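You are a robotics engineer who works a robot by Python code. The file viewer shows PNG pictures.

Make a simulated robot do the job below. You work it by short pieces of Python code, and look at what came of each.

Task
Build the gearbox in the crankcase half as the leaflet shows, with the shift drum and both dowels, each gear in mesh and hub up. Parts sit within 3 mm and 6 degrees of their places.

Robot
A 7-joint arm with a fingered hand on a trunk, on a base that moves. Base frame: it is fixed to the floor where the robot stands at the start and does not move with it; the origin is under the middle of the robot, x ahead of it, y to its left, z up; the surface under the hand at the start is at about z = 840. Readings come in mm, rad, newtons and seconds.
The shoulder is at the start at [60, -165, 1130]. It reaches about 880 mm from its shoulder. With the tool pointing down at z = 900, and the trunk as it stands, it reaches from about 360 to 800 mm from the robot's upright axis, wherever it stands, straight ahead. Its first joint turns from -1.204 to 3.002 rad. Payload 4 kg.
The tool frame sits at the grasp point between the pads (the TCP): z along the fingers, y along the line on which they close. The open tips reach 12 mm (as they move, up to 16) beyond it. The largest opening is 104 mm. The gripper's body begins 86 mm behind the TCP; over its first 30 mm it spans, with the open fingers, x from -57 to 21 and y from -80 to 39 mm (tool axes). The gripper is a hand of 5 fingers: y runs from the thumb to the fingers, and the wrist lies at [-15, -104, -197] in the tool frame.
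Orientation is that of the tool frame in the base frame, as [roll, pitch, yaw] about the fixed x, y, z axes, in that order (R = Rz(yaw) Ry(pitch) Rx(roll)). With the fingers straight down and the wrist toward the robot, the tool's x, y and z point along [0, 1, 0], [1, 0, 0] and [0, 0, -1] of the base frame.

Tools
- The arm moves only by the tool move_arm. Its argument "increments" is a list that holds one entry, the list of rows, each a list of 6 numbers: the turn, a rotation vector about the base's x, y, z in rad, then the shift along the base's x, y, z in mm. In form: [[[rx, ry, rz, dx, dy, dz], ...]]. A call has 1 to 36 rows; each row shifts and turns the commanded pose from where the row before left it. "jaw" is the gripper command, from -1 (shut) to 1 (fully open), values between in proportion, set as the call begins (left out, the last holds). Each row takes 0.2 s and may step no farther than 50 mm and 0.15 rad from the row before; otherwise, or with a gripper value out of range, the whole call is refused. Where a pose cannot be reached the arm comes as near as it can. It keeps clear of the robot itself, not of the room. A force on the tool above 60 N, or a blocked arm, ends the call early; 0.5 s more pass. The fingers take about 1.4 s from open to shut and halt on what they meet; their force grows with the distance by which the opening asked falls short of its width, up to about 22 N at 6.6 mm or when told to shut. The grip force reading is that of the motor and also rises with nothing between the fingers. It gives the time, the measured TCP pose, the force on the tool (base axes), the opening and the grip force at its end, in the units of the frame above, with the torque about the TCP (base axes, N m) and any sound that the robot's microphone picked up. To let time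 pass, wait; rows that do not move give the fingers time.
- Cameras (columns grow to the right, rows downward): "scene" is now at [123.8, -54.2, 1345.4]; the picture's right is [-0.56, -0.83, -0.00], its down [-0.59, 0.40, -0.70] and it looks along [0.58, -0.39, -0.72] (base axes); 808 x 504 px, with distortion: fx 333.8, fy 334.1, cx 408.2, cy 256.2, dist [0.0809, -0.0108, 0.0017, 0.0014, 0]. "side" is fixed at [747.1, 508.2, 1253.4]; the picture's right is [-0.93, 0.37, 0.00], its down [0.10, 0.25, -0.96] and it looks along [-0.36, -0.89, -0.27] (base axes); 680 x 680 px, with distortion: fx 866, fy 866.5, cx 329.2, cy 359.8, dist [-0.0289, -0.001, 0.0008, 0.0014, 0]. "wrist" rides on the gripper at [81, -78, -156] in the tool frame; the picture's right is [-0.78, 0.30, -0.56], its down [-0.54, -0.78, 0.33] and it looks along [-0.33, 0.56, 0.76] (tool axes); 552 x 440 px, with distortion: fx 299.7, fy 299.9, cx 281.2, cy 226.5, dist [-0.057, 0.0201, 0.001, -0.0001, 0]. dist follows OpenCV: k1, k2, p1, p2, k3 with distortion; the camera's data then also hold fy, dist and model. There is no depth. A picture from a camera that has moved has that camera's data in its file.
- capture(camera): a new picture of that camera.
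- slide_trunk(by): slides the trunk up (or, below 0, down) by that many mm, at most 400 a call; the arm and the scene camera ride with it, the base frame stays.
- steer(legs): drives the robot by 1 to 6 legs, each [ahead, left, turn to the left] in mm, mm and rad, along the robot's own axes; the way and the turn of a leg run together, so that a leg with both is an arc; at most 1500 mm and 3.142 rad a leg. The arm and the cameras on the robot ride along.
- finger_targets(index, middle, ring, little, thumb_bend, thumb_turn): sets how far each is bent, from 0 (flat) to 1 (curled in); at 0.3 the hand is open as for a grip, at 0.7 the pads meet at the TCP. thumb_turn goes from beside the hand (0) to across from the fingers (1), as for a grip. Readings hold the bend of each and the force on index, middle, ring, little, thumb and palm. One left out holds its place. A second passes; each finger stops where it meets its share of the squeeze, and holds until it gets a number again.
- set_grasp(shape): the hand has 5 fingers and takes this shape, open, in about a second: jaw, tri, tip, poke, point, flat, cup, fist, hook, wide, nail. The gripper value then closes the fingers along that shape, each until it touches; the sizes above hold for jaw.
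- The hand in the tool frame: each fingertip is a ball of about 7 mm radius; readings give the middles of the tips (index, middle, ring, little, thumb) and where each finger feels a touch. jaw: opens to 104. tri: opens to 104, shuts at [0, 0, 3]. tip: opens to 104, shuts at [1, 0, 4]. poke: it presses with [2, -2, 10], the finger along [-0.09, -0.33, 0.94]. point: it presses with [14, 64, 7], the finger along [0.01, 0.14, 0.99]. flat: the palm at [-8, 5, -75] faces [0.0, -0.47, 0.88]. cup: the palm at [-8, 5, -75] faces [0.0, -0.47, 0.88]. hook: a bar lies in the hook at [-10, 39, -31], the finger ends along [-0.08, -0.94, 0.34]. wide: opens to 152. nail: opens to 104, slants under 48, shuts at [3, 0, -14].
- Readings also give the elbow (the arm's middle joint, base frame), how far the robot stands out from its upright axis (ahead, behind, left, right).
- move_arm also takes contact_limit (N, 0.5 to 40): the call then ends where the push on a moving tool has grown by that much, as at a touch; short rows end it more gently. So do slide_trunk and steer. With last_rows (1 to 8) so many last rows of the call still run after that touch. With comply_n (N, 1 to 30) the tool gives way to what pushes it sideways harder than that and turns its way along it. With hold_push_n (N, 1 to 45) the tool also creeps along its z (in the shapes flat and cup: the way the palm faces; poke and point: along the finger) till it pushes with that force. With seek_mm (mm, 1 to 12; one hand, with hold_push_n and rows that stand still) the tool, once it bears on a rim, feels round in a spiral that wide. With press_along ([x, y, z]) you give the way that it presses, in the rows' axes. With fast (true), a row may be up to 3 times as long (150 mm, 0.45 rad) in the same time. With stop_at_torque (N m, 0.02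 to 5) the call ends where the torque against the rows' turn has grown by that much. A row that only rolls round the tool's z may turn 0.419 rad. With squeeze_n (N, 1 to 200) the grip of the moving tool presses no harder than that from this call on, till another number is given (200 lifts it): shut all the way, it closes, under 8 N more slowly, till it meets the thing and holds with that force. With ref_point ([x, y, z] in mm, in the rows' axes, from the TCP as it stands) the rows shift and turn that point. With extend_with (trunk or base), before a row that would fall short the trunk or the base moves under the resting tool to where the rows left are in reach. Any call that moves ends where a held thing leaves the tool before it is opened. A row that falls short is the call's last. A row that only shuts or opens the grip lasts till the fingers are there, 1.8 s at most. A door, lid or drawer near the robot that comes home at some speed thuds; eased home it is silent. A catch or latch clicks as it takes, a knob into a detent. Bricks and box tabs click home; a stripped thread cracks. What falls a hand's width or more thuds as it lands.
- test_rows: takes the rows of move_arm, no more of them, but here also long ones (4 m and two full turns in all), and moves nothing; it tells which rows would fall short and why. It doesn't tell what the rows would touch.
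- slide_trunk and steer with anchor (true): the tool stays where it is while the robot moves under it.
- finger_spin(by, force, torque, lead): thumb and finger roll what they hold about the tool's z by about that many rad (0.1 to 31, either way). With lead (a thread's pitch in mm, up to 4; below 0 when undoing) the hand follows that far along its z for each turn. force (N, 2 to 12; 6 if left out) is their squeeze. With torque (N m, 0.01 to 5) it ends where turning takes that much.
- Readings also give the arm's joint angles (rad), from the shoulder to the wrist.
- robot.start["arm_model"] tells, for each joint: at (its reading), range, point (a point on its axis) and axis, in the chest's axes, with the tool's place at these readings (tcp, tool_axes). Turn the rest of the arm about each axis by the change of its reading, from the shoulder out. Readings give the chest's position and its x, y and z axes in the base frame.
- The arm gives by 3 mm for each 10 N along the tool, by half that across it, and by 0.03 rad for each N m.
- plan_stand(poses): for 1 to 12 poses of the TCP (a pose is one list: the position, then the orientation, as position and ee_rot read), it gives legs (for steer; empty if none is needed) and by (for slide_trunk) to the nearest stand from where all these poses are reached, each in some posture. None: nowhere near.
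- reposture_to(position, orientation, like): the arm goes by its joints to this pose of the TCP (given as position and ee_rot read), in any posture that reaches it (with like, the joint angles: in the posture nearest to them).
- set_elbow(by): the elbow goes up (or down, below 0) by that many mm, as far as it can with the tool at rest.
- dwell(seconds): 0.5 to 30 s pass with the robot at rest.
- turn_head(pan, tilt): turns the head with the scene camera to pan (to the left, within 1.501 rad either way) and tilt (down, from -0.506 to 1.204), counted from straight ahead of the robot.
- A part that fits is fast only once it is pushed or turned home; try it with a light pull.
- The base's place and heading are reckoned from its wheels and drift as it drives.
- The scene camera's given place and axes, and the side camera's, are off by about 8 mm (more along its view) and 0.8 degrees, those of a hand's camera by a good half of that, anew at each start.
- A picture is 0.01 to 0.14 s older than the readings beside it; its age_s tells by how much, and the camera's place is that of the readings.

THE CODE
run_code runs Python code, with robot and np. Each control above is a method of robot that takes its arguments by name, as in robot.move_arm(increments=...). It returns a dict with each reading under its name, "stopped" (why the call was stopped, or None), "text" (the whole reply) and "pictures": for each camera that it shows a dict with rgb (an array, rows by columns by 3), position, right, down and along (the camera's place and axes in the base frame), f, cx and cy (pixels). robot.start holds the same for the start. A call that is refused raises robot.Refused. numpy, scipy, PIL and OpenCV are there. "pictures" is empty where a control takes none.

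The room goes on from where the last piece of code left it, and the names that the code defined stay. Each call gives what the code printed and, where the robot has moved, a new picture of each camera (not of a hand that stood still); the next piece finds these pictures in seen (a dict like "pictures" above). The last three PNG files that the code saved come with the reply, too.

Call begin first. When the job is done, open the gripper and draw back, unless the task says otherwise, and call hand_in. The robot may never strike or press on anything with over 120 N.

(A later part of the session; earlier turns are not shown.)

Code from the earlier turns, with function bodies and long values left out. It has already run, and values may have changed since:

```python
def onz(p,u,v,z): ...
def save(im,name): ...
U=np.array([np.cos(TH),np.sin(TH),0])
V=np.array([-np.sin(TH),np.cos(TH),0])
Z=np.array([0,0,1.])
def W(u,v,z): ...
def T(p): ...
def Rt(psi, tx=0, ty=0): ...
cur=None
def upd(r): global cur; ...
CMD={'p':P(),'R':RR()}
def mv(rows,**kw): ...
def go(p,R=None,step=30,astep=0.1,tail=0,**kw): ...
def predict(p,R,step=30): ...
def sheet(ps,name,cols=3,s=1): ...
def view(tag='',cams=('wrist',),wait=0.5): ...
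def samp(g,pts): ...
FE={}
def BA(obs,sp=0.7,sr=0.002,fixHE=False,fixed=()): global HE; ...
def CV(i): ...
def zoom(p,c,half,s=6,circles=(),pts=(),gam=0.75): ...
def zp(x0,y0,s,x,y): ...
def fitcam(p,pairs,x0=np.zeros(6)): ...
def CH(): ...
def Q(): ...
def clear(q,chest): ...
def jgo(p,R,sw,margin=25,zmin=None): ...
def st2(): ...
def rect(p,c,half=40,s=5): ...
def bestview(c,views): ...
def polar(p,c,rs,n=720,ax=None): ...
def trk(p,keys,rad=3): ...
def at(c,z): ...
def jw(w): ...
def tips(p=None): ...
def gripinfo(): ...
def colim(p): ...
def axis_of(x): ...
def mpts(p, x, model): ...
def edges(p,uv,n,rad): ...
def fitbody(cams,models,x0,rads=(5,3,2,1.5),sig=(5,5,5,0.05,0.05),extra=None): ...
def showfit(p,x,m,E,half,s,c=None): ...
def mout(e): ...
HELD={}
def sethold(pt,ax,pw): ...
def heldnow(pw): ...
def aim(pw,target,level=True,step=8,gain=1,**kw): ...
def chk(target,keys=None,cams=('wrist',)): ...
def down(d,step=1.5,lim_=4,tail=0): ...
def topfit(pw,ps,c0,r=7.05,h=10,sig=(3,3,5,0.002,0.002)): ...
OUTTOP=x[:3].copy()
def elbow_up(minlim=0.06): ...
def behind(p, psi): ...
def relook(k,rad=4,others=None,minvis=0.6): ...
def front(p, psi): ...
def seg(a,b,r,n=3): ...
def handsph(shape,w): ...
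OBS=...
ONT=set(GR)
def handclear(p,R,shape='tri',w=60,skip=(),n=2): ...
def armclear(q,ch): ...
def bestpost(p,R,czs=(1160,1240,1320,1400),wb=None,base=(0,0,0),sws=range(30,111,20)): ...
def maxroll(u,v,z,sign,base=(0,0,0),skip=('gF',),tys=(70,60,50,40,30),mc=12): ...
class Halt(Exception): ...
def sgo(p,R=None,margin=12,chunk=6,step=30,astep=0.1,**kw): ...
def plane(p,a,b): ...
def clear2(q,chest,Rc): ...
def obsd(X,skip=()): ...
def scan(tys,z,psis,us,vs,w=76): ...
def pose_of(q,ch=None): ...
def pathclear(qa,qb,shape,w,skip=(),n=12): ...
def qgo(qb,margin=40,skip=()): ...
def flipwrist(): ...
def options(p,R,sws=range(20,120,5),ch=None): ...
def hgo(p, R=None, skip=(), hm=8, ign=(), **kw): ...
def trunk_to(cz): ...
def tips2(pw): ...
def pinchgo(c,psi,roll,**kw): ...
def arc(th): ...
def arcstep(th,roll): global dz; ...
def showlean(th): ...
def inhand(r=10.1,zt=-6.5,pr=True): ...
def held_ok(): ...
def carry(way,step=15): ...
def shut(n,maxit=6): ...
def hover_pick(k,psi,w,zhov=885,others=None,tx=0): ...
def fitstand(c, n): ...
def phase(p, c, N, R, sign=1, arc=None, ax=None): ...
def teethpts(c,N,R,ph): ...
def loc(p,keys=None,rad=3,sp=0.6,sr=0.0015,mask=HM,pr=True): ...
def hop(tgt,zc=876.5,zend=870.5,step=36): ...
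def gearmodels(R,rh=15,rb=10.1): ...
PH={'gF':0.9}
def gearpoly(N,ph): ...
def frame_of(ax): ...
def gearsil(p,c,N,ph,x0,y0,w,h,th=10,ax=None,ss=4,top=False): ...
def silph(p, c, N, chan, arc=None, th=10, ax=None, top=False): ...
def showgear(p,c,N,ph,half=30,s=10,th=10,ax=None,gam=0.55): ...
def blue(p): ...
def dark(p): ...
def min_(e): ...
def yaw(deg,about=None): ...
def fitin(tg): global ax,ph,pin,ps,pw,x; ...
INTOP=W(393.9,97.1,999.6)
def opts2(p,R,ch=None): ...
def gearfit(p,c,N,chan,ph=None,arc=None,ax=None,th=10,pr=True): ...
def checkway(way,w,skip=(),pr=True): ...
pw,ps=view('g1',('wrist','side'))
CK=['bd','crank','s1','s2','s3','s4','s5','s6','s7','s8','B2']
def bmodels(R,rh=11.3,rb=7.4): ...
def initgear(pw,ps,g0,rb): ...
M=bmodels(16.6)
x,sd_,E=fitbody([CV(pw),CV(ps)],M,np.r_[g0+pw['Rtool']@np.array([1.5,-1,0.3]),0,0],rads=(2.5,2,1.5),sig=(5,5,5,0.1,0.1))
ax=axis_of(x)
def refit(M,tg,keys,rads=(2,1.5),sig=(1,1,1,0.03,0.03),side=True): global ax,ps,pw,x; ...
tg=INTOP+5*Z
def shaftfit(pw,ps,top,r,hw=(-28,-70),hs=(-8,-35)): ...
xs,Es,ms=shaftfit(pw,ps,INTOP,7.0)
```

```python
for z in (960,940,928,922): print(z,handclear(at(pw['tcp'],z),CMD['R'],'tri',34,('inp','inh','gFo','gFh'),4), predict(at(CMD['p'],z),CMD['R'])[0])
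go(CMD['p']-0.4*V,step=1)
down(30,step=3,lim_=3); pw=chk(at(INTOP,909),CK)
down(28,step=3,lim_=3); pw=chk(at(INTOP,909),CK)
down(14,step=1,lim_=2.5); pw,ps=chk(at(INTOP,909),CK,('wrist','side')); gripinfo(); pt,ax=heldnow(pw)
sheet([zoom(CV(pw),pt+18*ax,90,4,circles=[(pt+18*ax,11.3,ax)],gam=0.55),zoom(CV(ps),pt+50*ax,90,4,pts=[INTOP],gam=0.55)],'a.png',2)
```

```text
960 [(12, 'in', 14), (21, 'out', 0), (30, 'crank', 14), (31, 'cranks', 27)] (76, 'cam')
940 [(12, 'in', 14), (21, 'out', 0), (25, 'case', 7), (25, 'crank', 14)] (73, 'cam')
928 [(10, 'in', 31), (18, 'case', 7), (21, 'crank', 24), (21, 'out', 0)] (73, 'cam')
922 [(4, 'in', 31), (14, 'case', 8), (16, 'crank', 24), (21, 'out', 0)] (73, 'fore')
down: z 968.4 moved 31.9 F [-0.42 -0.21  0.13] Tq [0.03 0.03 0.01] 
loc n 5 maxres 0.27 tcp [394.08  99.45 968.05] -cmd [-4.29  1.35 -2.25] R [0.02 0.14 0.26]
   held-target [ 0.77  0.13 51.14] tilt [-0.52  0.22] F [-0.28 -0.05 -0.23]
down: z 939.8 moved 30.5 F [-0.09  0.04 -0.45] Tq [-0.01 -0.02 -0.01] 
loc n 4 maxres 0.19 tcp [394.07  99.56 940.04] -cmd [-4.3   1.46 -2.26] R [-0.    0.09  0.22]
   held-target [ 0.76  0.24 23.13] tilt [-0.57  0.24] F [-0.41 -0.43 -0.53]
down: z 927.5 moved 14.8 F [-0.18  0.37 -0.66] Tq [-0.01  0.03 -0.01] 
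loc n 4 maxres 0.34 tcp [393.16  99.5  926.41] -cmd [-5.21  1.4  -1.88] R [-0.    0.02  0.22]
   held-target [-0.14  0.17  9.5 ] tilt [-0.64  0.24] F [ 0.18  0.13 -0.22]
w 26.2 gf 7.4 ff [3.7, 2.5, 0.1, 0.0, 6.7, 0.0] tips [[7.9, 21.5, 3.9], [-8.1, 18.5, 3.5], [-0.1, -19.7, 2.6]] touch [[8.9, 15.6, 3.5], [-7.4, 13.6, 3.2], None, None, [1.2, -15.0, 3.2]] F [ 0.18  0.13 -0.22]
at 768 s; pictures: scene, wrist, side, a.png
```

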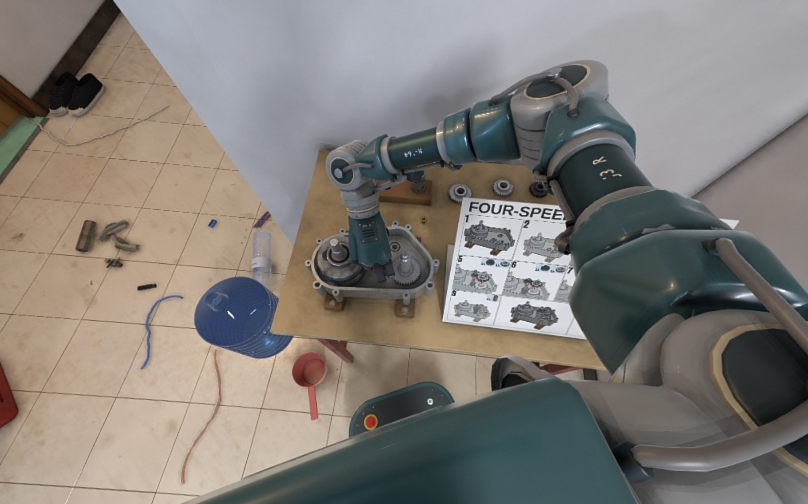

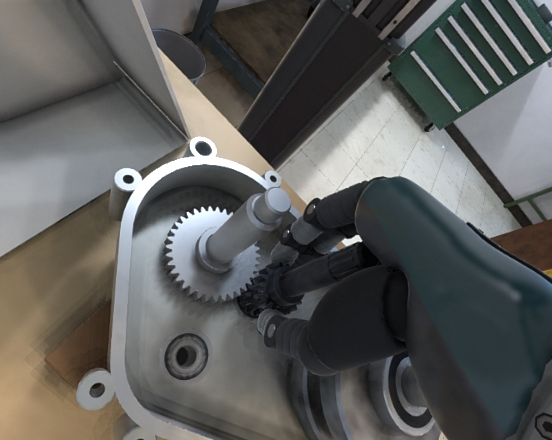

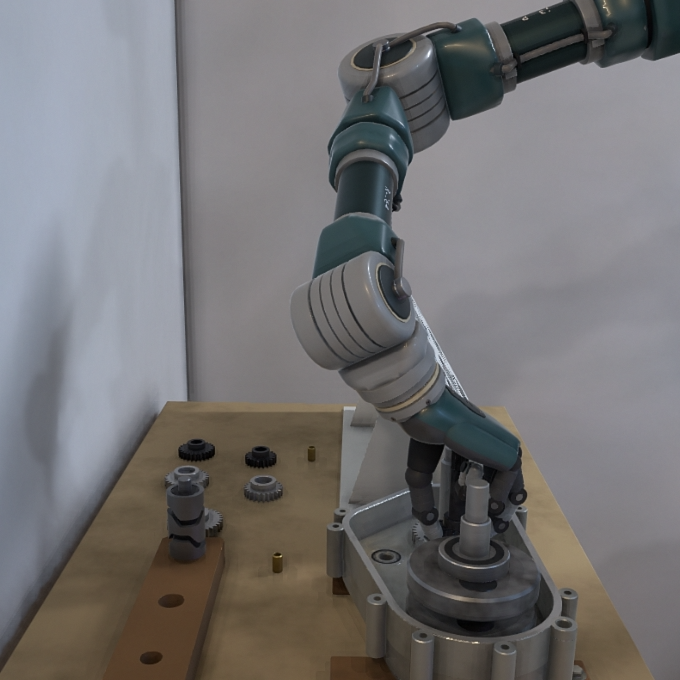

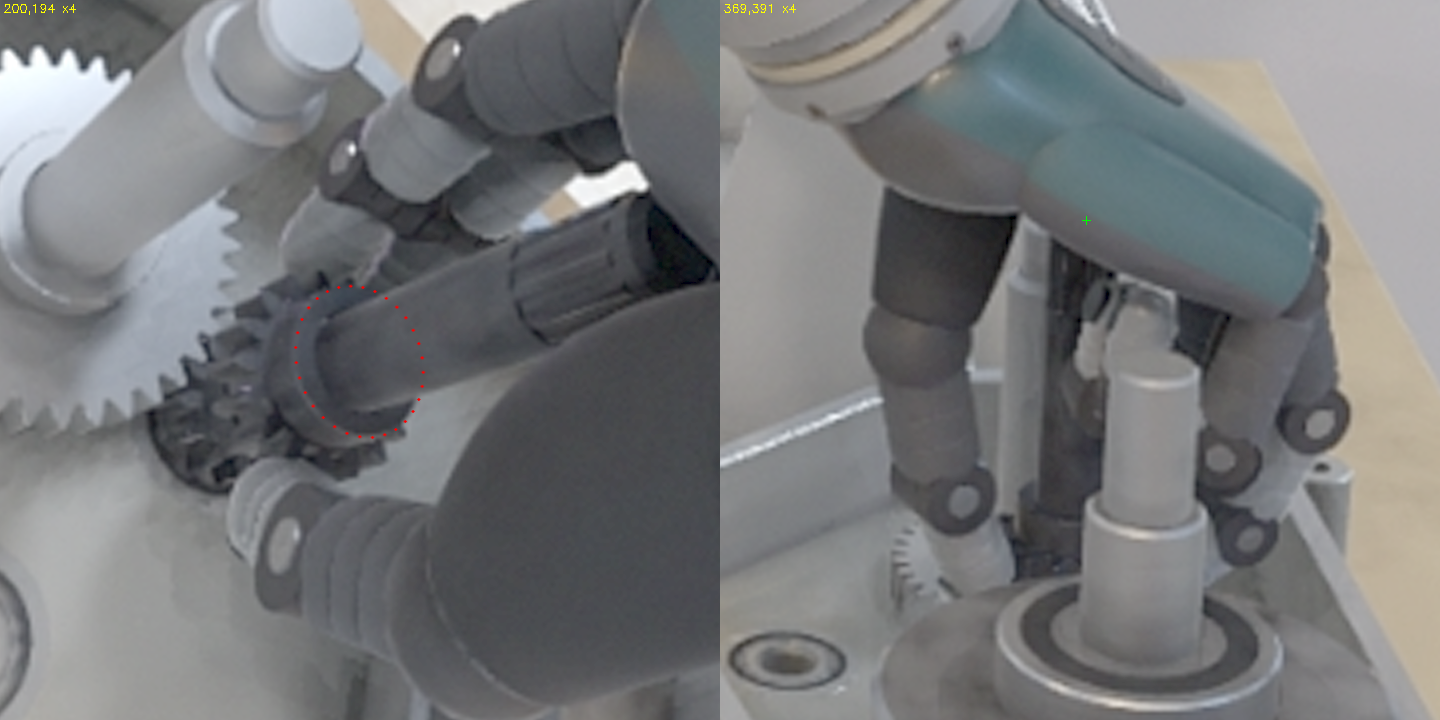

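```python
down(10,step=1,lim_=2.5); pw=chk(at(INTOP,909),CK); gripinfo()
go(CMD['p']+0.7*Z,step=1)
mv([[0.]*6]*4,jaw=jw(39)); gripinfo()
go(CMD['p']+30*Z,step=4,contact_limit=4); go(at(CMD['p'],1025),step=10)
pw,ps=view('g1seat',('wrist','side')); loc(pw,CK)
g=at(W(394,97.1,0),927); 
sheet([zoom(CV(pw),g,45,8,circles=[(g,11.3)],gam=0.55),zoom(CV(ps),g,45,8,circles=[(g,11.3)],gam=0.55)],'a.png',2)
```

```text
STOPPED: stopped in row 10: the force on the tool changed by as much as was asked; the commanded pose now lies on the row's line, as far along as the tool got
down: z 918.0 moved 10.3 F [-0.39  0.14  1.46] Tq [ 0.03 -0.01 -0.01] 
loc n 4 maxres 0.24 tcp [394.06  99.5  918.1 ] -cmd [-4.31  1.4   0.2 ] R [-0.13 -0.04 -0.14]
   held-target [0.75 0.18 1.19] tilt [-0.57  0.2 ] F [-0.45  0.22  1.58]
w 26.4 gf 7.5 ff [3.8, 2.2, 0.1, 0.0, 6.6, 2.0] tips [[8.6, 20.6, 3.5], [-9.5, 19.9, 4.2], [-0.1, -19.7, 2.6]] touch [[9.1, 16.3, 3.2], [-8.0, 13.7, 2.6], None, None, [1.6, -14.4, 3.2]] F [-0.45  0.22  1.58]
w 39.2 gf 0.1 ff [0.0, 0.0, 0.1, 0.0, 0.0, 0.5] tips [[8.8, 27.6, 3.7], [-8.3, 26.7, 4.4], [-0.6, -27.8, 3.1]] touch None F [-0.49  0.1   0.38]
loc n 7 maxres 0.34 tcp [ 394.88   99.33 1024.23] -cmd [-3.49  1.23 -0.77] R [-0.18 -0.05 -0.09]
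at 778 s; pictures: scene, wrist, side, a.png
```

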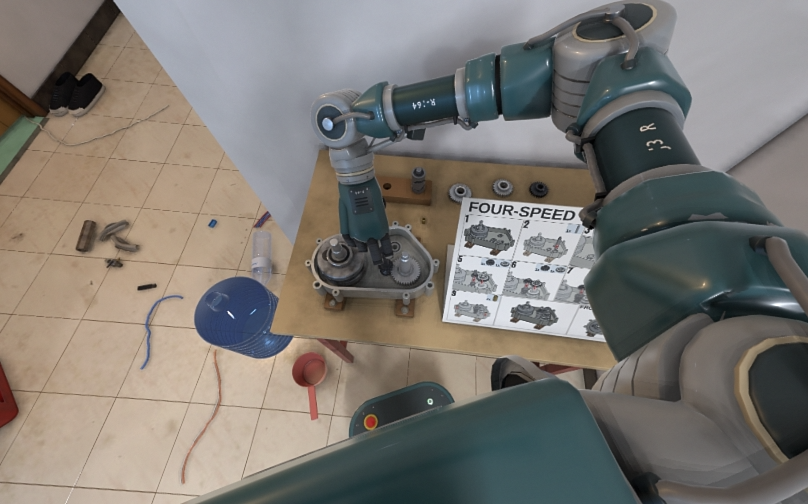

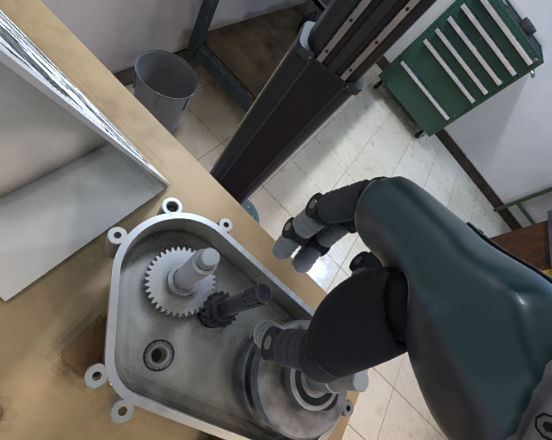

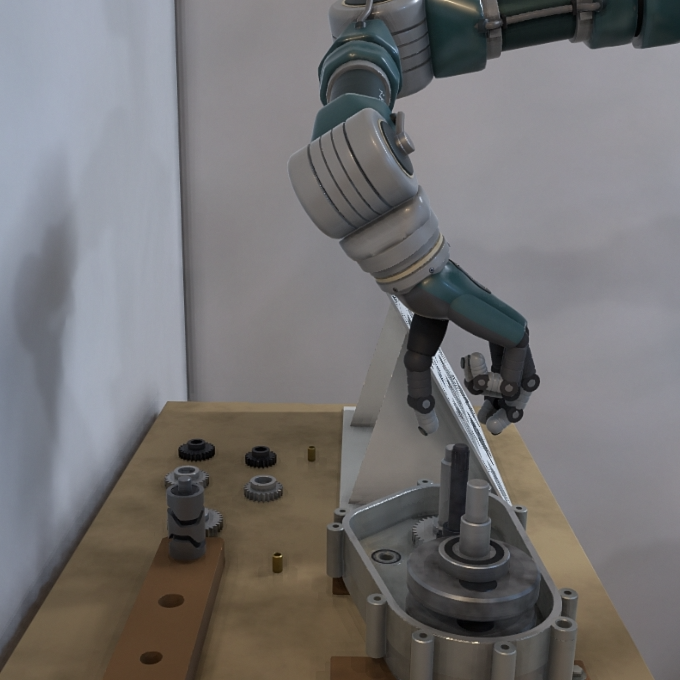

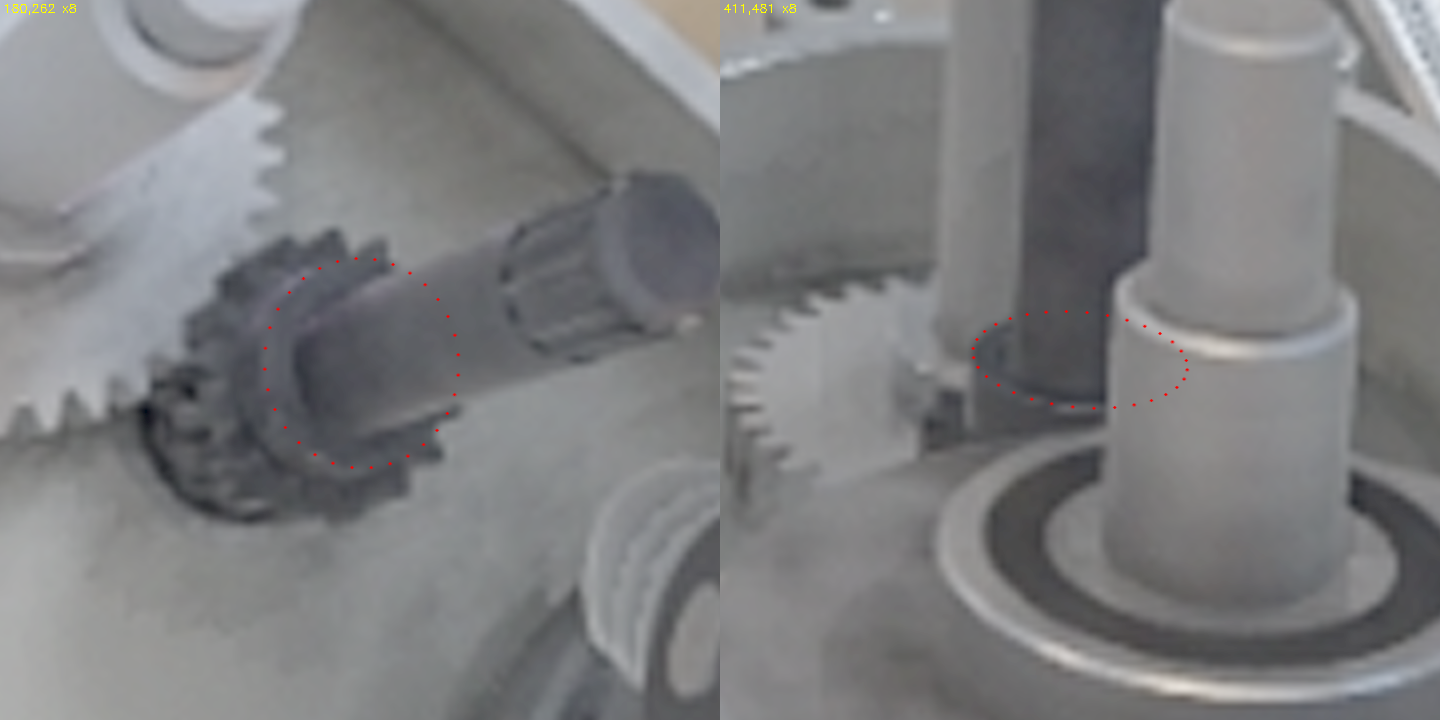

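```python
OBS['g1o']=((394,97.1),16.3,919.2); OBS['g1h']=((394,97.1),11.5,927.2)
def phview(c,N,arcs=None,th=10):
    pw=view('ph'); loc(pw,CK); pc=CV(pw); d=T(pc['position']-c); a=np.degrees(np.arctan2(d[1],d[0]))
    arcs=[(a+60,a+130),(a-130,a-60)]
    r=[silph(pc,c,N,dark(pw),arc=ar,th=th) for ar in (arcs,arcs[:1],arcs[1:],[(a-130,a+130)])]; print('cam dir',round(a),r)
    return showgear(pc,c,N,r[0][0],half=28,s=10),r
c=W(394,97.2,919); ims=[]
im,r=phview(c,17); ims.append(im)
for psi,(u,v) in ((-110,(400,110)),(-50,(410,100))):
    hgo(W(u,v,1025),Rt(psi)); im,r=phview(c,17); ims.append(im)
sheet(ims,'a.png',3)
```

```text
loc n 7 maxres 0.3 tcp [ 394.74   99.36 1024.05] -cmd [-3.63  1.26 -0.95] R [-0.19 -0.05 -0.09]
cam dir -30 [(9.05, 0.54), (8.81, 0.47), (9.19, 0.74), (10.93, 0.15)]
loc n 6 maxres 0.35 tcp [ 396.03  109.64 1024.72] -cmd [-3.97 -0.36 -0.28] R [-0.22 -0.22 -0.36]
cam dir 27 [(10.12, 0.39), (9.72, 0.46), (10.32, 0.47), (10.57, 0.08)]
loc n 5 maxres 0.12 tcp [ 407.65   99.22 1024.36] -cmd [-2.35 -0.78 -0.64] R [ 0.12 -0.04 -0.48]
cam dir 74 [(9.82, 0.37), (10.6, 0.4), (8.76, 0.47), (12.46, 0.05)]
at 785 s; pictures: scene, wrist, side, a.png
```

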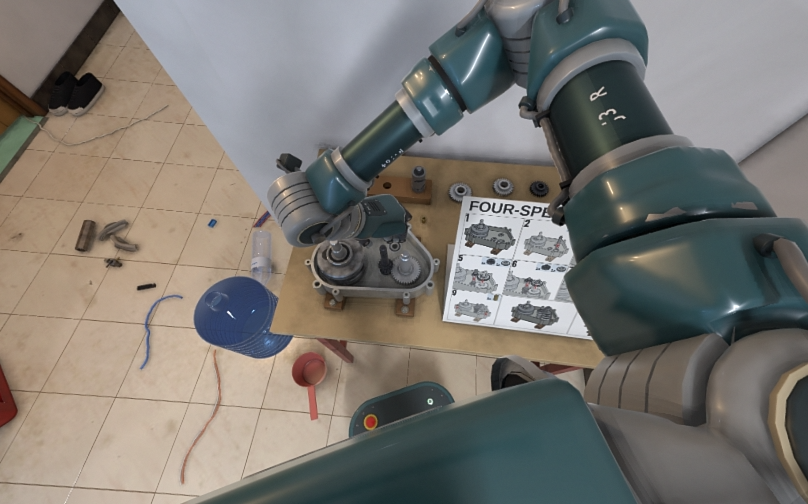

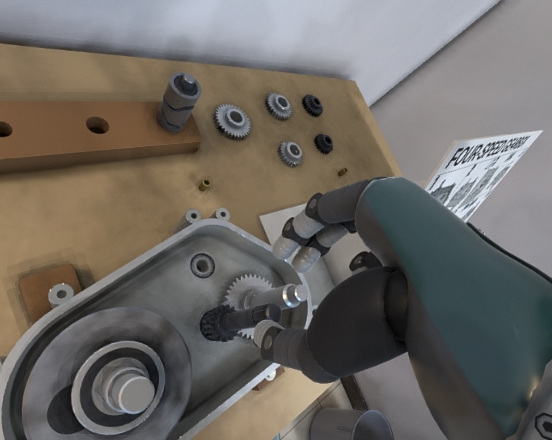

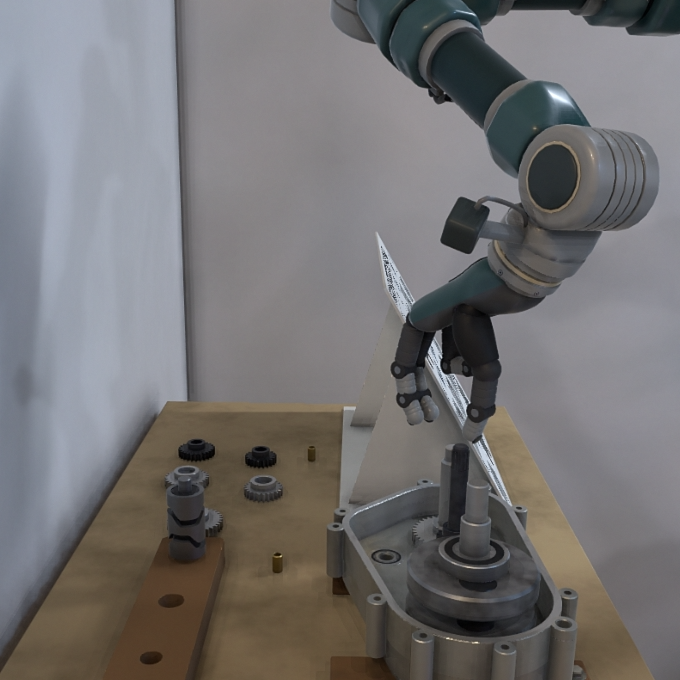

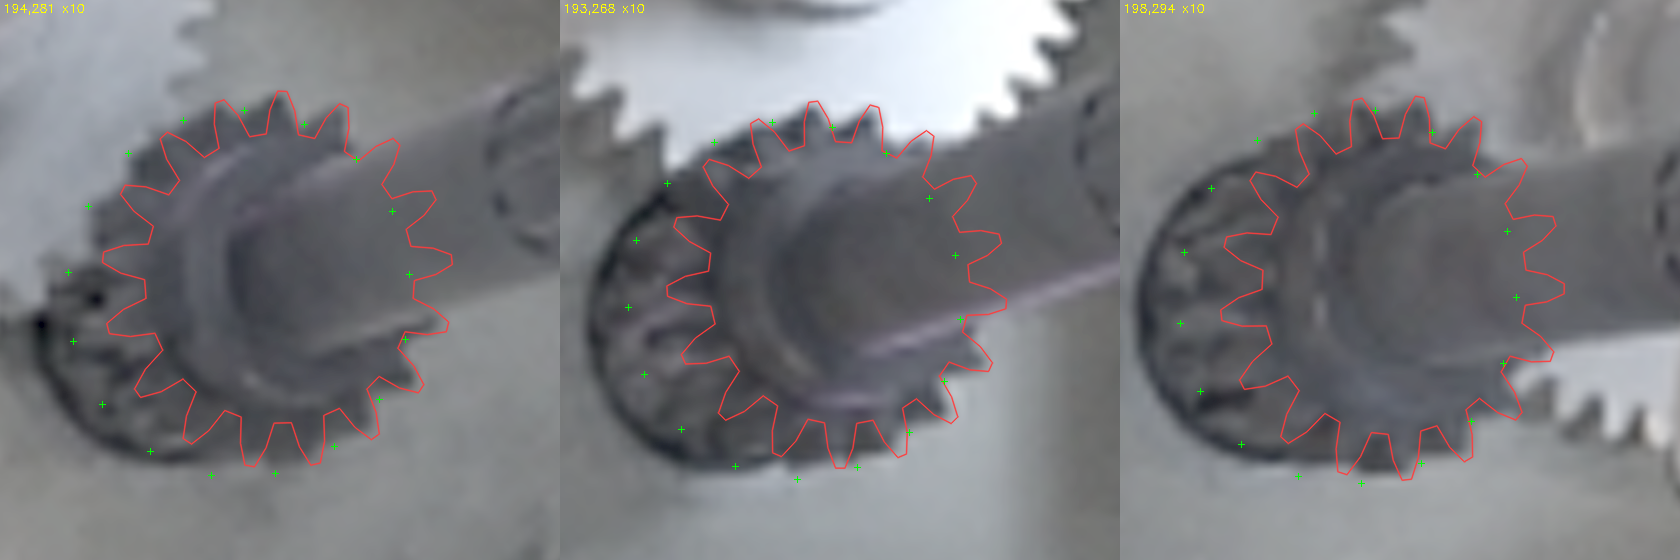

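```python
PH['g1']=9.6
def needphase(phb,Nb,Ns,al=89.6):
    f2=((phb-al-180)*Nb/360)%1; return (al+((0.5-f2)%1)*360/Ns)%(360/Ns)
print(needphase(9.6,17,32))
hgo(W(500,80,1050),Rt(-60),jaw=jw(72)); hgo(W(610,-20,1040),Rt(-75)); hgo(W(643,-64.7,990),Rt(-78)); elbow_up(0.15); st2()
pw,c=hover_pick('gA',-78,72,others=['gB','gC','gD','gE'],tx=-0.5)
print('in tool',pw['Rtool'].T@(c-pw['tcp']), phase(CV(pw),c-8*Z,32,29.6,1,arc=[(-40,120)]))
save(zoom(CV(pw),c,90,4,circles=[(c,10.1),(c,15),(c-8*Z,29.5)]),'a.png')
```

```text
8.350000000000009
uvz [642.83 -65.05 989.2 ] sw 49 q [ 1.59  0.51 -2.39  1.26 -1.7   1.33 -0.54] lim 0.18 (30, 'cam') fore (146, 114) cz 1413.0 F [ 0.25 -0.33 -0.4 ] None
loc n 2 maxres 0.36 tcp [643.25 -65.02 904.26] -cmd [-1.86 -0.33 -0.74] R [ 0.08 -0.28 -0.69]
gA seen at [645.52 -64.27 858.34] shift [0.42 0.42 0.  ] scale 1.02 score 6.2
uvz [644.25 -62.73 874.9 ] sw 43 q [ 1.35  0.36 -2.43  0.94 -1.66  1.2  -0.59] lim 0.14 (27, 'cam') fore (78, 111) cz 1397.0 F [-0.97  0.25  0.2 ] None
loc n 2 maxres 0.49 tcp [645.15 -63.63 875.94] -cmd [-2.23  0.31 -1.14] R [ 0.1  -0.26 -0.63]
gA seen at [645.36 -64.45 858.34] shift [-0.16 -0.18  0.  ] scale 1.02 score 5.7
in tool [-0.04  0.71 17.61] (np.float64(2.4712022270594414), np.float64(10.66568137756041))
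at 795 s; pictures: scene, wrist, side, a.png
```

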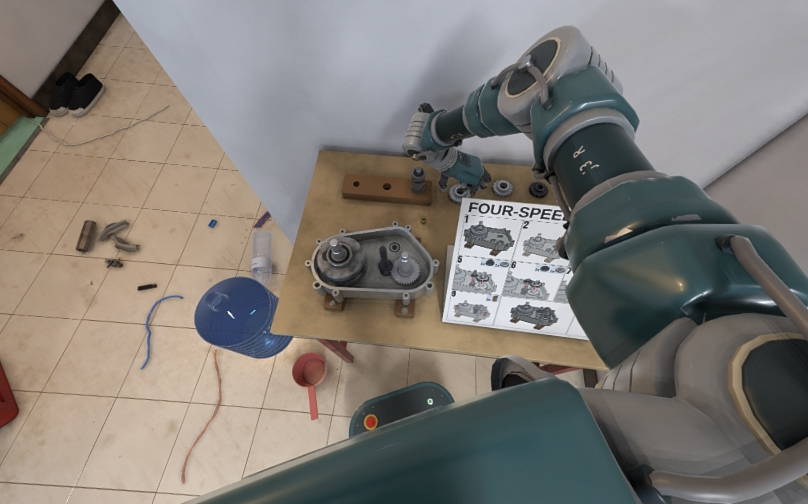

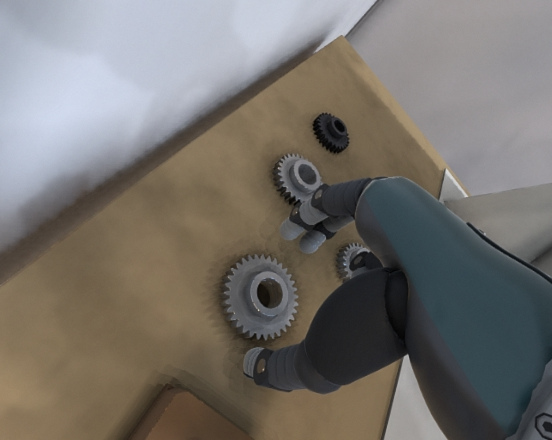

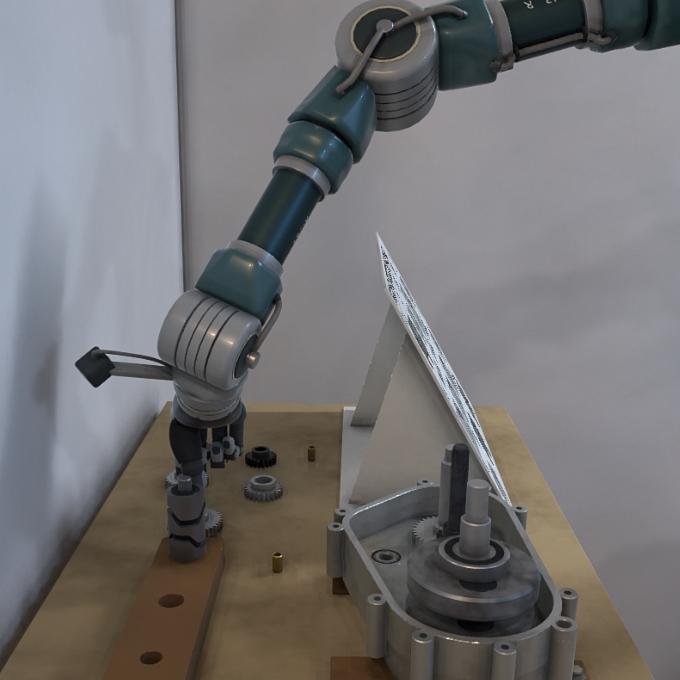

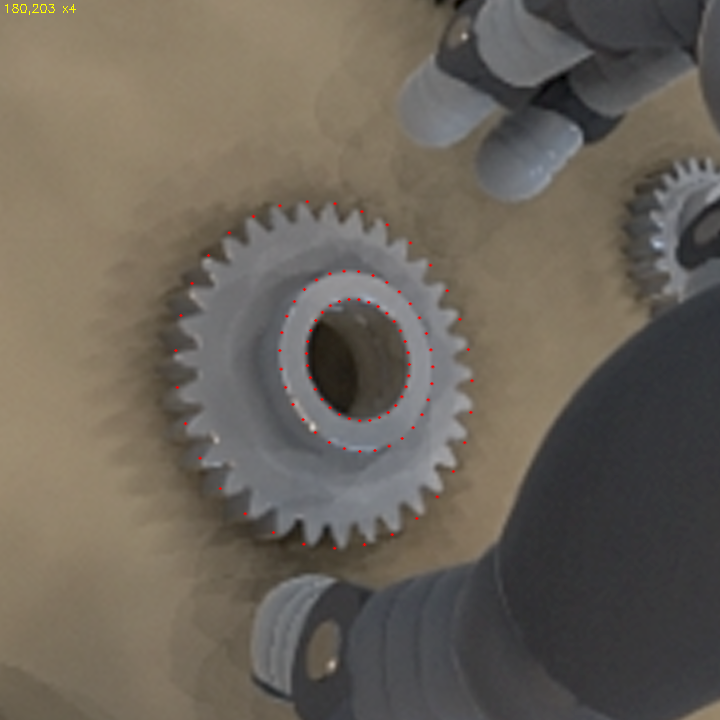

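```python
def tablegrip(pw,c,n=9):
    go(CMD['p']+at(c-pw['tcp'],0)*0.7-(pw['tcp'][2]-857)*Z,step=8)
    down(8,step=1.0,lim_=2.5)
    go(CMD['p']-1.0*Z,step=0.5); upd(robot.dwell(seconds=0.5)); gripinfo()
    shut(n)
def hopto(k,psi,w,r,n=4,off=None):
    u0,v0,z0=T(CMD['p']); g=T(FE[k]['c']); psi0=np.degrees(np.arctan2(*T(CMD['R'][:,1])[1::-1]))
    off=np.zeros(2) if off is None else off; g=g[:2]+off; d=g-[u0,v0]
    way=[(u0,v0,z0+10,psi0,1),(u0,v0,877,psi0,1),(u0+0.08*d[0],v0+0.08*d[1],877,psi0+0.08*(psi-psi0),1),(u0+0.92*d[0],v0+0.92*d[1],877,psi0+0.92*(psi-psi0),n),(g[0],g[1],876,psi,1),(g[0],g[1],872.5,psi,1)]
    rows=checkway(way,w,('table',)); a=predict(W(g[0],g[1],874),Rt(psi))[0]; print(a)
    if a[0]<20: raise Halt('arm')
    mv(rows); gripinfo(); down(5,step=1,lim_=2); st2()
tablegrip(pw,c); t=inhand(); ONT.discard('gA')
hopto('gC',-98,54,10.1,n=4,off=np.array([1.5,0])); t=inhand()
```

```text
STOPPED: stopped in row 8: the force on the tool changed by as much as was asked; the commanded pose now lies on the row's line, as far along as the tool got
down: z 850.8 moved 7.3 F [0.27 0.02 0.03] Tq [-0.01  0.01 -0.03] 
w 72.1 gf 0.1 ff [0.0, 1.1, 0.1, 0.1, 1.4, 0.0] tips [[9.3, 42.1, 4.5], [-7.8, 43.0, 4.3], [-0.5, -44.4, 3.4]] touch [None, [-11.7, 43.0, 11.6], None, None, [4.1, -48.5, 10.5]] F [-0.08 -0.37  2.47]
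w 51.2 gf 9.2 ff [3.2, 5.2, 0.0, 0.0, 10.5, 0.0] tips [[9.1, 30.6, 4.1], [-8.6, 30.8, 4.6], [0.6, -35.7, 2.4]] touch [[8.4, 27.4, 4.7], [-7.3, 27.4, 4.3], None, None, [0.1, -32.9, 4.3]] F [-0.41  0.38  3.27]
  t 802.0 bore px [289.44 291.77] scale 1.0 w 51.2 [[8.4, 27.4, 4.7], [-7.3, 27.4, 4.3], [0.1, -32.9, 4.3]]
9 rows; max step 23.0 0.072 [(14, 'gC'), (27, 'wall'), (28, 'gB'), (29, 'drum'), (29, 'rack'), (32, 'gE')]
(36, 'cam')
w 51.2 gf 9.3 ff [3.9, 5.3, 0.0, 0.1, 9.4, 0.1] tips [[8.5, 31.8, 4.4], [-8.4, 31.9, 3.5], [0.6, -35.7, 2.4]] touch [[6.2, 27.1, 4.7], [-7.2, 27.1, 3.9], None, None, [-0.4, -31.2, 2.8]] F [-0.02  0.32 -1.1 ]
STOPPED: stopped in row 5: the force on the tool changed by as much as was asked; the commanded pose now lies on the row's line, as far along as the tool got
down: z 870.5 moved 2.0 F [-0.13 -0.4  -0.68] Tq [-0.03 -0.   -0.02] 
uvz [ 580.75 -151.16  870.5 ] sw 57 q [ 1.26  0.68 -2.15  1.2  -1.81  1.37 -0.31] lim 0.42 (56, 'fore') fore (56, 139) cz 1395.0 F [-0.04  0.09 -0.2 ] None
  t 806.2 bore px [289.73 291.4 ] scale 1.0 w 50.9 [[6.9, 27.3, 3.1], [-7.6, 27.5, 4.5], [-0.9, -32.2, 3.5]]
at 806 s; pictures: scene, wrist, side
```

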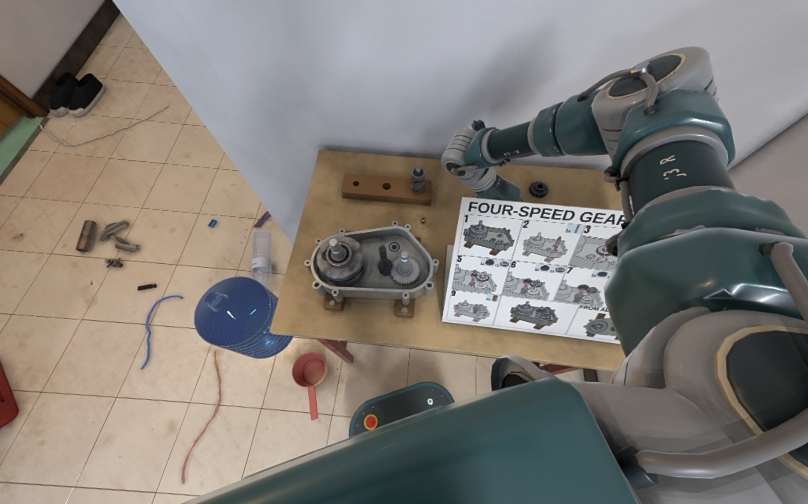

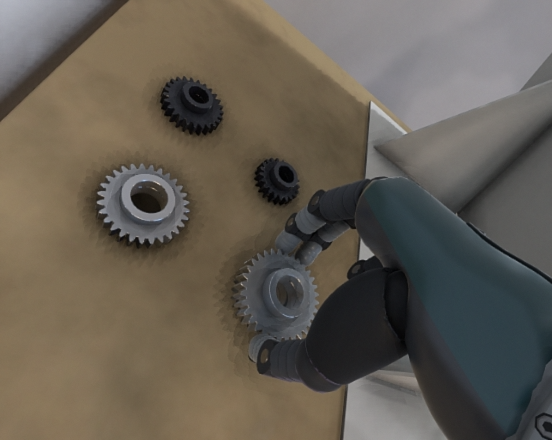

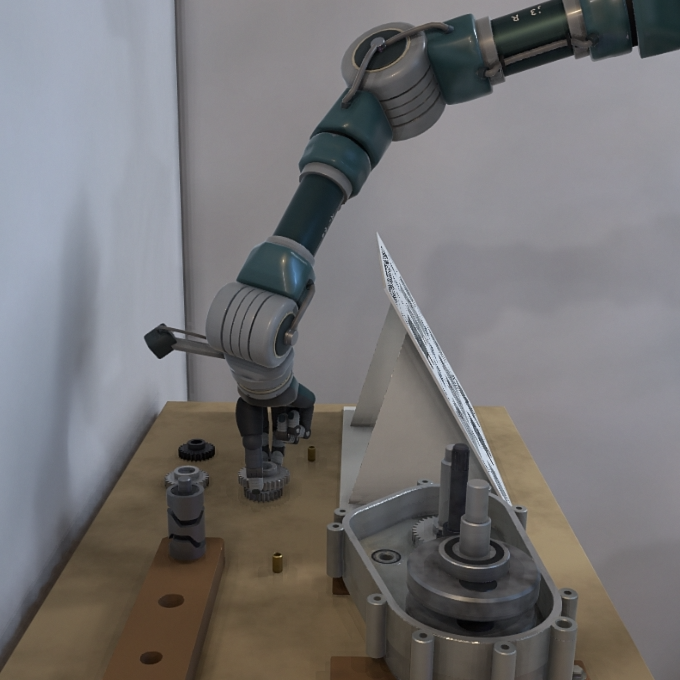

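```python
def regrip(k,ped,wopen,rb,others,n=12,ny=-1.0):
    go(CMD['p']-0.5*Z,step=0.7); mv([[0.]*6]*4,jaw=jw(wopen))
    FE[k]['c']=at(FE[ped]['c'],876.5); pw,c,t=relook(k,7,others); FE[k]['c']=c
    d=at(c-ny*pw['Rtool'][:,1]-pw['tcp'],0); print('shift',T(d),'in tool',pw['Rtool'].T@(c-pw['tcp']))
    if np.linalg.norm(d)>5: raise Halt('far')
    return pw,c,d
pw,c,d=regrip('gA','gC',69,10.1,['gB','gD','gE'])
ph=phase(CV(pw),c-8*Z,32,29.6,1,arc=[(-60,110)]); print(ph)
go(CMD['p']+d-3.7*Z,step=2); elbow_up(0.15)
mv([[0.]*6]*2,jaw=jw(61)); shut(12); t=inhand(zt=-10)
go(CMD['p']+4*Z,step=2); t=inhand(zt=-10); upd(robot.dwell(seconds=3)); t=inhand(zt=-10); gripinfo()
pw=view('gA',wait=0); loc(pw,['gB','gD','gE']); c=onz(CV(pw),*t[0],pw['tcp'][2]+10); print('in tool',pw['Rtool'].T@(c-pw['tcp']))
ph=phase(CV(pw),c-8*Z,32,29.6,1,arc=[(-50,40)]); print(ph)
save(zoom(CV(pw),c,60,6,circles=[(c,10.1),(c,15)],pts=teethpts(c-8*Z,32,29.4,ph[0])),'a.png')
```

```text
loc n 3 maxres 1.67 tcp [ 578.62 -152.66  868.97] -cmd [-2.65 -1.16 -1.13] R [-0.03  0.06  0.04]
gA seen at [ 579.6  -148.97  876.5 ] shift [-0.17  2.53  0.  ] scale 1.02 score 2.9
shift [0.84 2.7  0.  ] in tool [ 0.48 -3.76 -7.55]
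(np.float64(7.561109973419774), np.float64(9.47074498021495))
w 51.1 gf 12.4 ff [6.2, 6.5, 0.0, 0.1, 12.8, 0.0] tips [[8.8, 32.6, 4.5], [-9.7, 32.7, 3.9], [0.5, -33.7, 3.0]] touch [[7.5, 28.0, 4.7], [-7.1, 29.6, 4.3], None, None, [0.6, -28.6, 2.7]] F [-0.08 -0.2   0.14]
  t 814.2 bore px [294.78 288.13] scale 1.002 w 51.1 [[7.5, 28.0, 4.7], [-7.1, 29.6, 4.3], [0.6, -28.6, 2.7]]
  t 814.9 bore px [294.31 287.88] scale 1.009 w 51.1 [[6.4, 28.2, 3.1], [-6.7, 28.0, 4.2], [-0.2, -28.9, 2.9]]
  t 817.9 bore px [294.32 287.97] scale 1.012 w 51.1 [[7.5, 28.0, 4.3], [-7.5, 28.3, 3.7], [0.1, -28.2, 3.0]]
w 51.1 gf 12.0 ff [6.1, 6.4, 0.0, 0.1, 12.7, 0.0] tips [[8.8, 32.6, 4.5], [-9.7, 32.7, 3.9], [0.5, -33.7, 3.0]] touch [[7.5, 28.0, 4.3], [-7.5, 28.3, 3.7], None, None, [0.1, -28.2, 3.0]] F [-0.08  0.01 -1.77]
loc n 3 maxres 1.55 tcp [ 579.55 -150.58  867.47] -cmd [-2.57 -1.78 -2.93] R [-0.05  0.02  0.  ]
in tool [ -0.78  -0.79 -10.01]
(np.float64(8.035670307623144), np.float64(9.177739941993131))
at 818 s; pictures: scene, wrist, side, a.png
```

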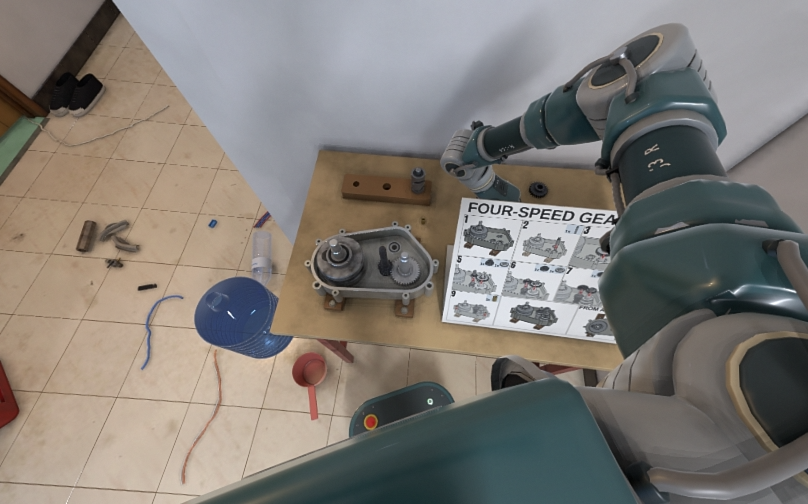

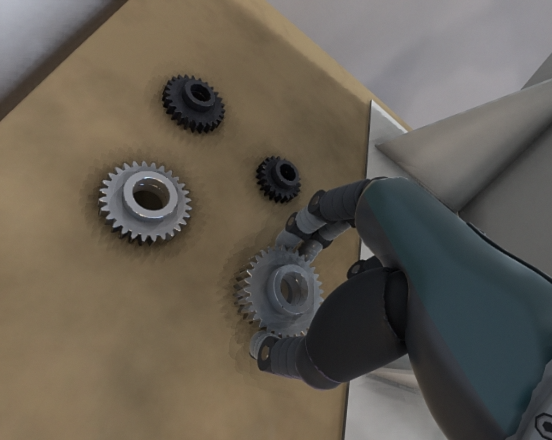

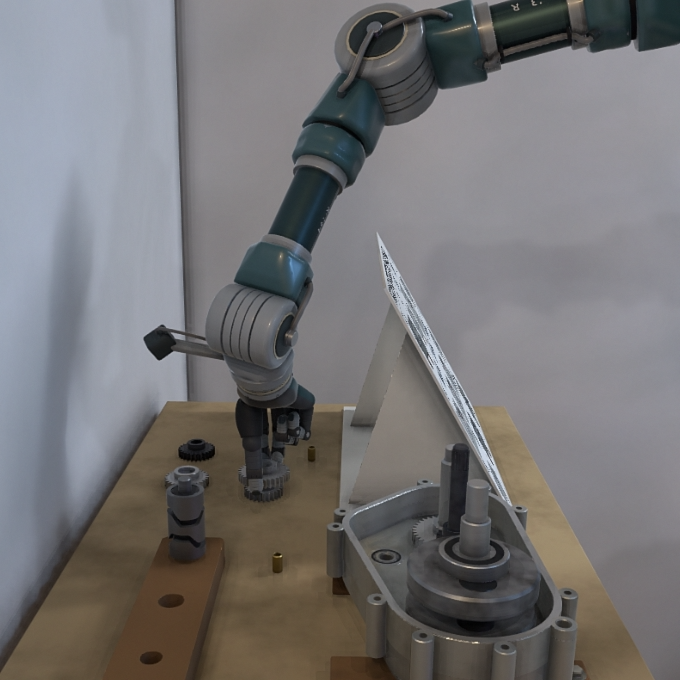

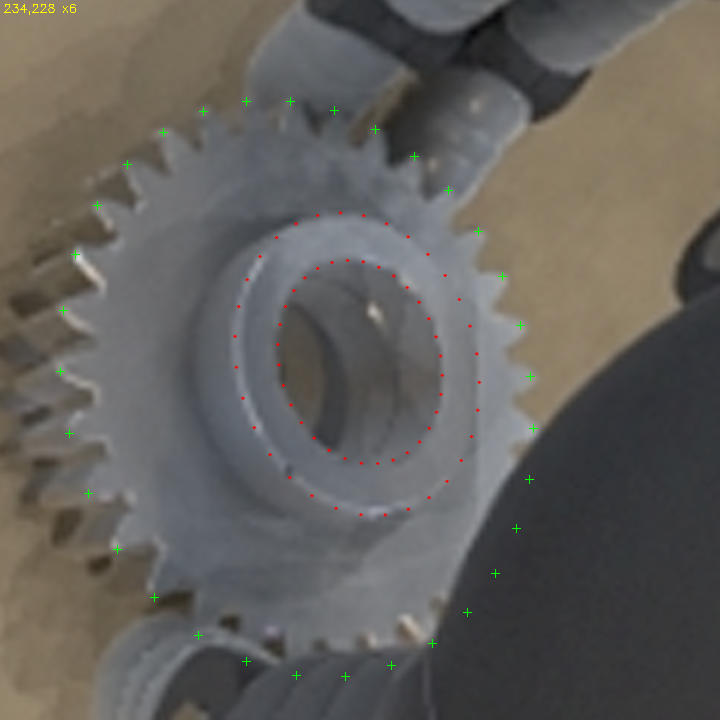

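```python
go(CMD['p']+14*Z,step=7)
try: carry([(595,-60,895,-90),(555,-10,905,-85),(545,40,960,-70),(520,60,1025,-40),(470,54,1025,-19),(395,54.2,1012,-18.9)],step=20)
except Halt as e: print('HALT',e)
st2(); gripinfo()
CK=['bd','crank','s1','s2','s3','s4','s5','s6','s7','s8','B2','d1']
pw,ps=view('gA',('wrist','side')); loc(pw,CK)
HELD['p']=np.array([-0.8,-0.8,8.0]); HELD['a']=np.array([0,0,-1.])
M=gearmodels(29.7)
tg=OUTTOP+6*Z
refit(M,tg,CK,rads=(4,3,2,1.5),sig=(3,3,3,0.1,0.1))
```

```text
uvz [ 393.07   53.17 1012.9 ] sw 70 q [ 1.53  0.47 -2.25  2.24 -2.37  1.65 -0.43] lim 0.27 (33, 'palm') fore (158, 258) cz 1396.3 F [-0.28 -0.11 -1.4 ] None
w 50.3 gf 11.7 ff [6.0, 7.0, 0.0, 0.0, 12.0, 0.0] tips [[9.6, 31.6, 4.0], [-8.8, 33.9, 3.3], [0.3, -33.3, 3.2]] touch [[7.2, 29.1, 4.0], [-7.2, 30.0, 4.2], None, None, [-0.4, -29.3, 3.1]] F [-0.28 -0.11 -1.4 ]
loc n 6 maxres 0.15 tcp [ 392.85   53.54 1011.79] -cmd [-2.15 -0.66 -0.21] R [ 0.08  0.06 -0.27]
loc n 6 maxres 0.11 tcp [ 392.99   53.66 1011.89] -cmd [-2.01 -0.54 -0.11] R [ 0.07  0.07 -0.25]
held in tool [-1.23 -0.23  7.92] [-0.86  0.27]
bottom-target [-1.14 -1.86 15.3 ] tilt [ 0.04 -0.97] F [-0.01 -0.08 -1.66] gf 11.7
at 829 s; pictures: scene, wrist, side, a.png
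```

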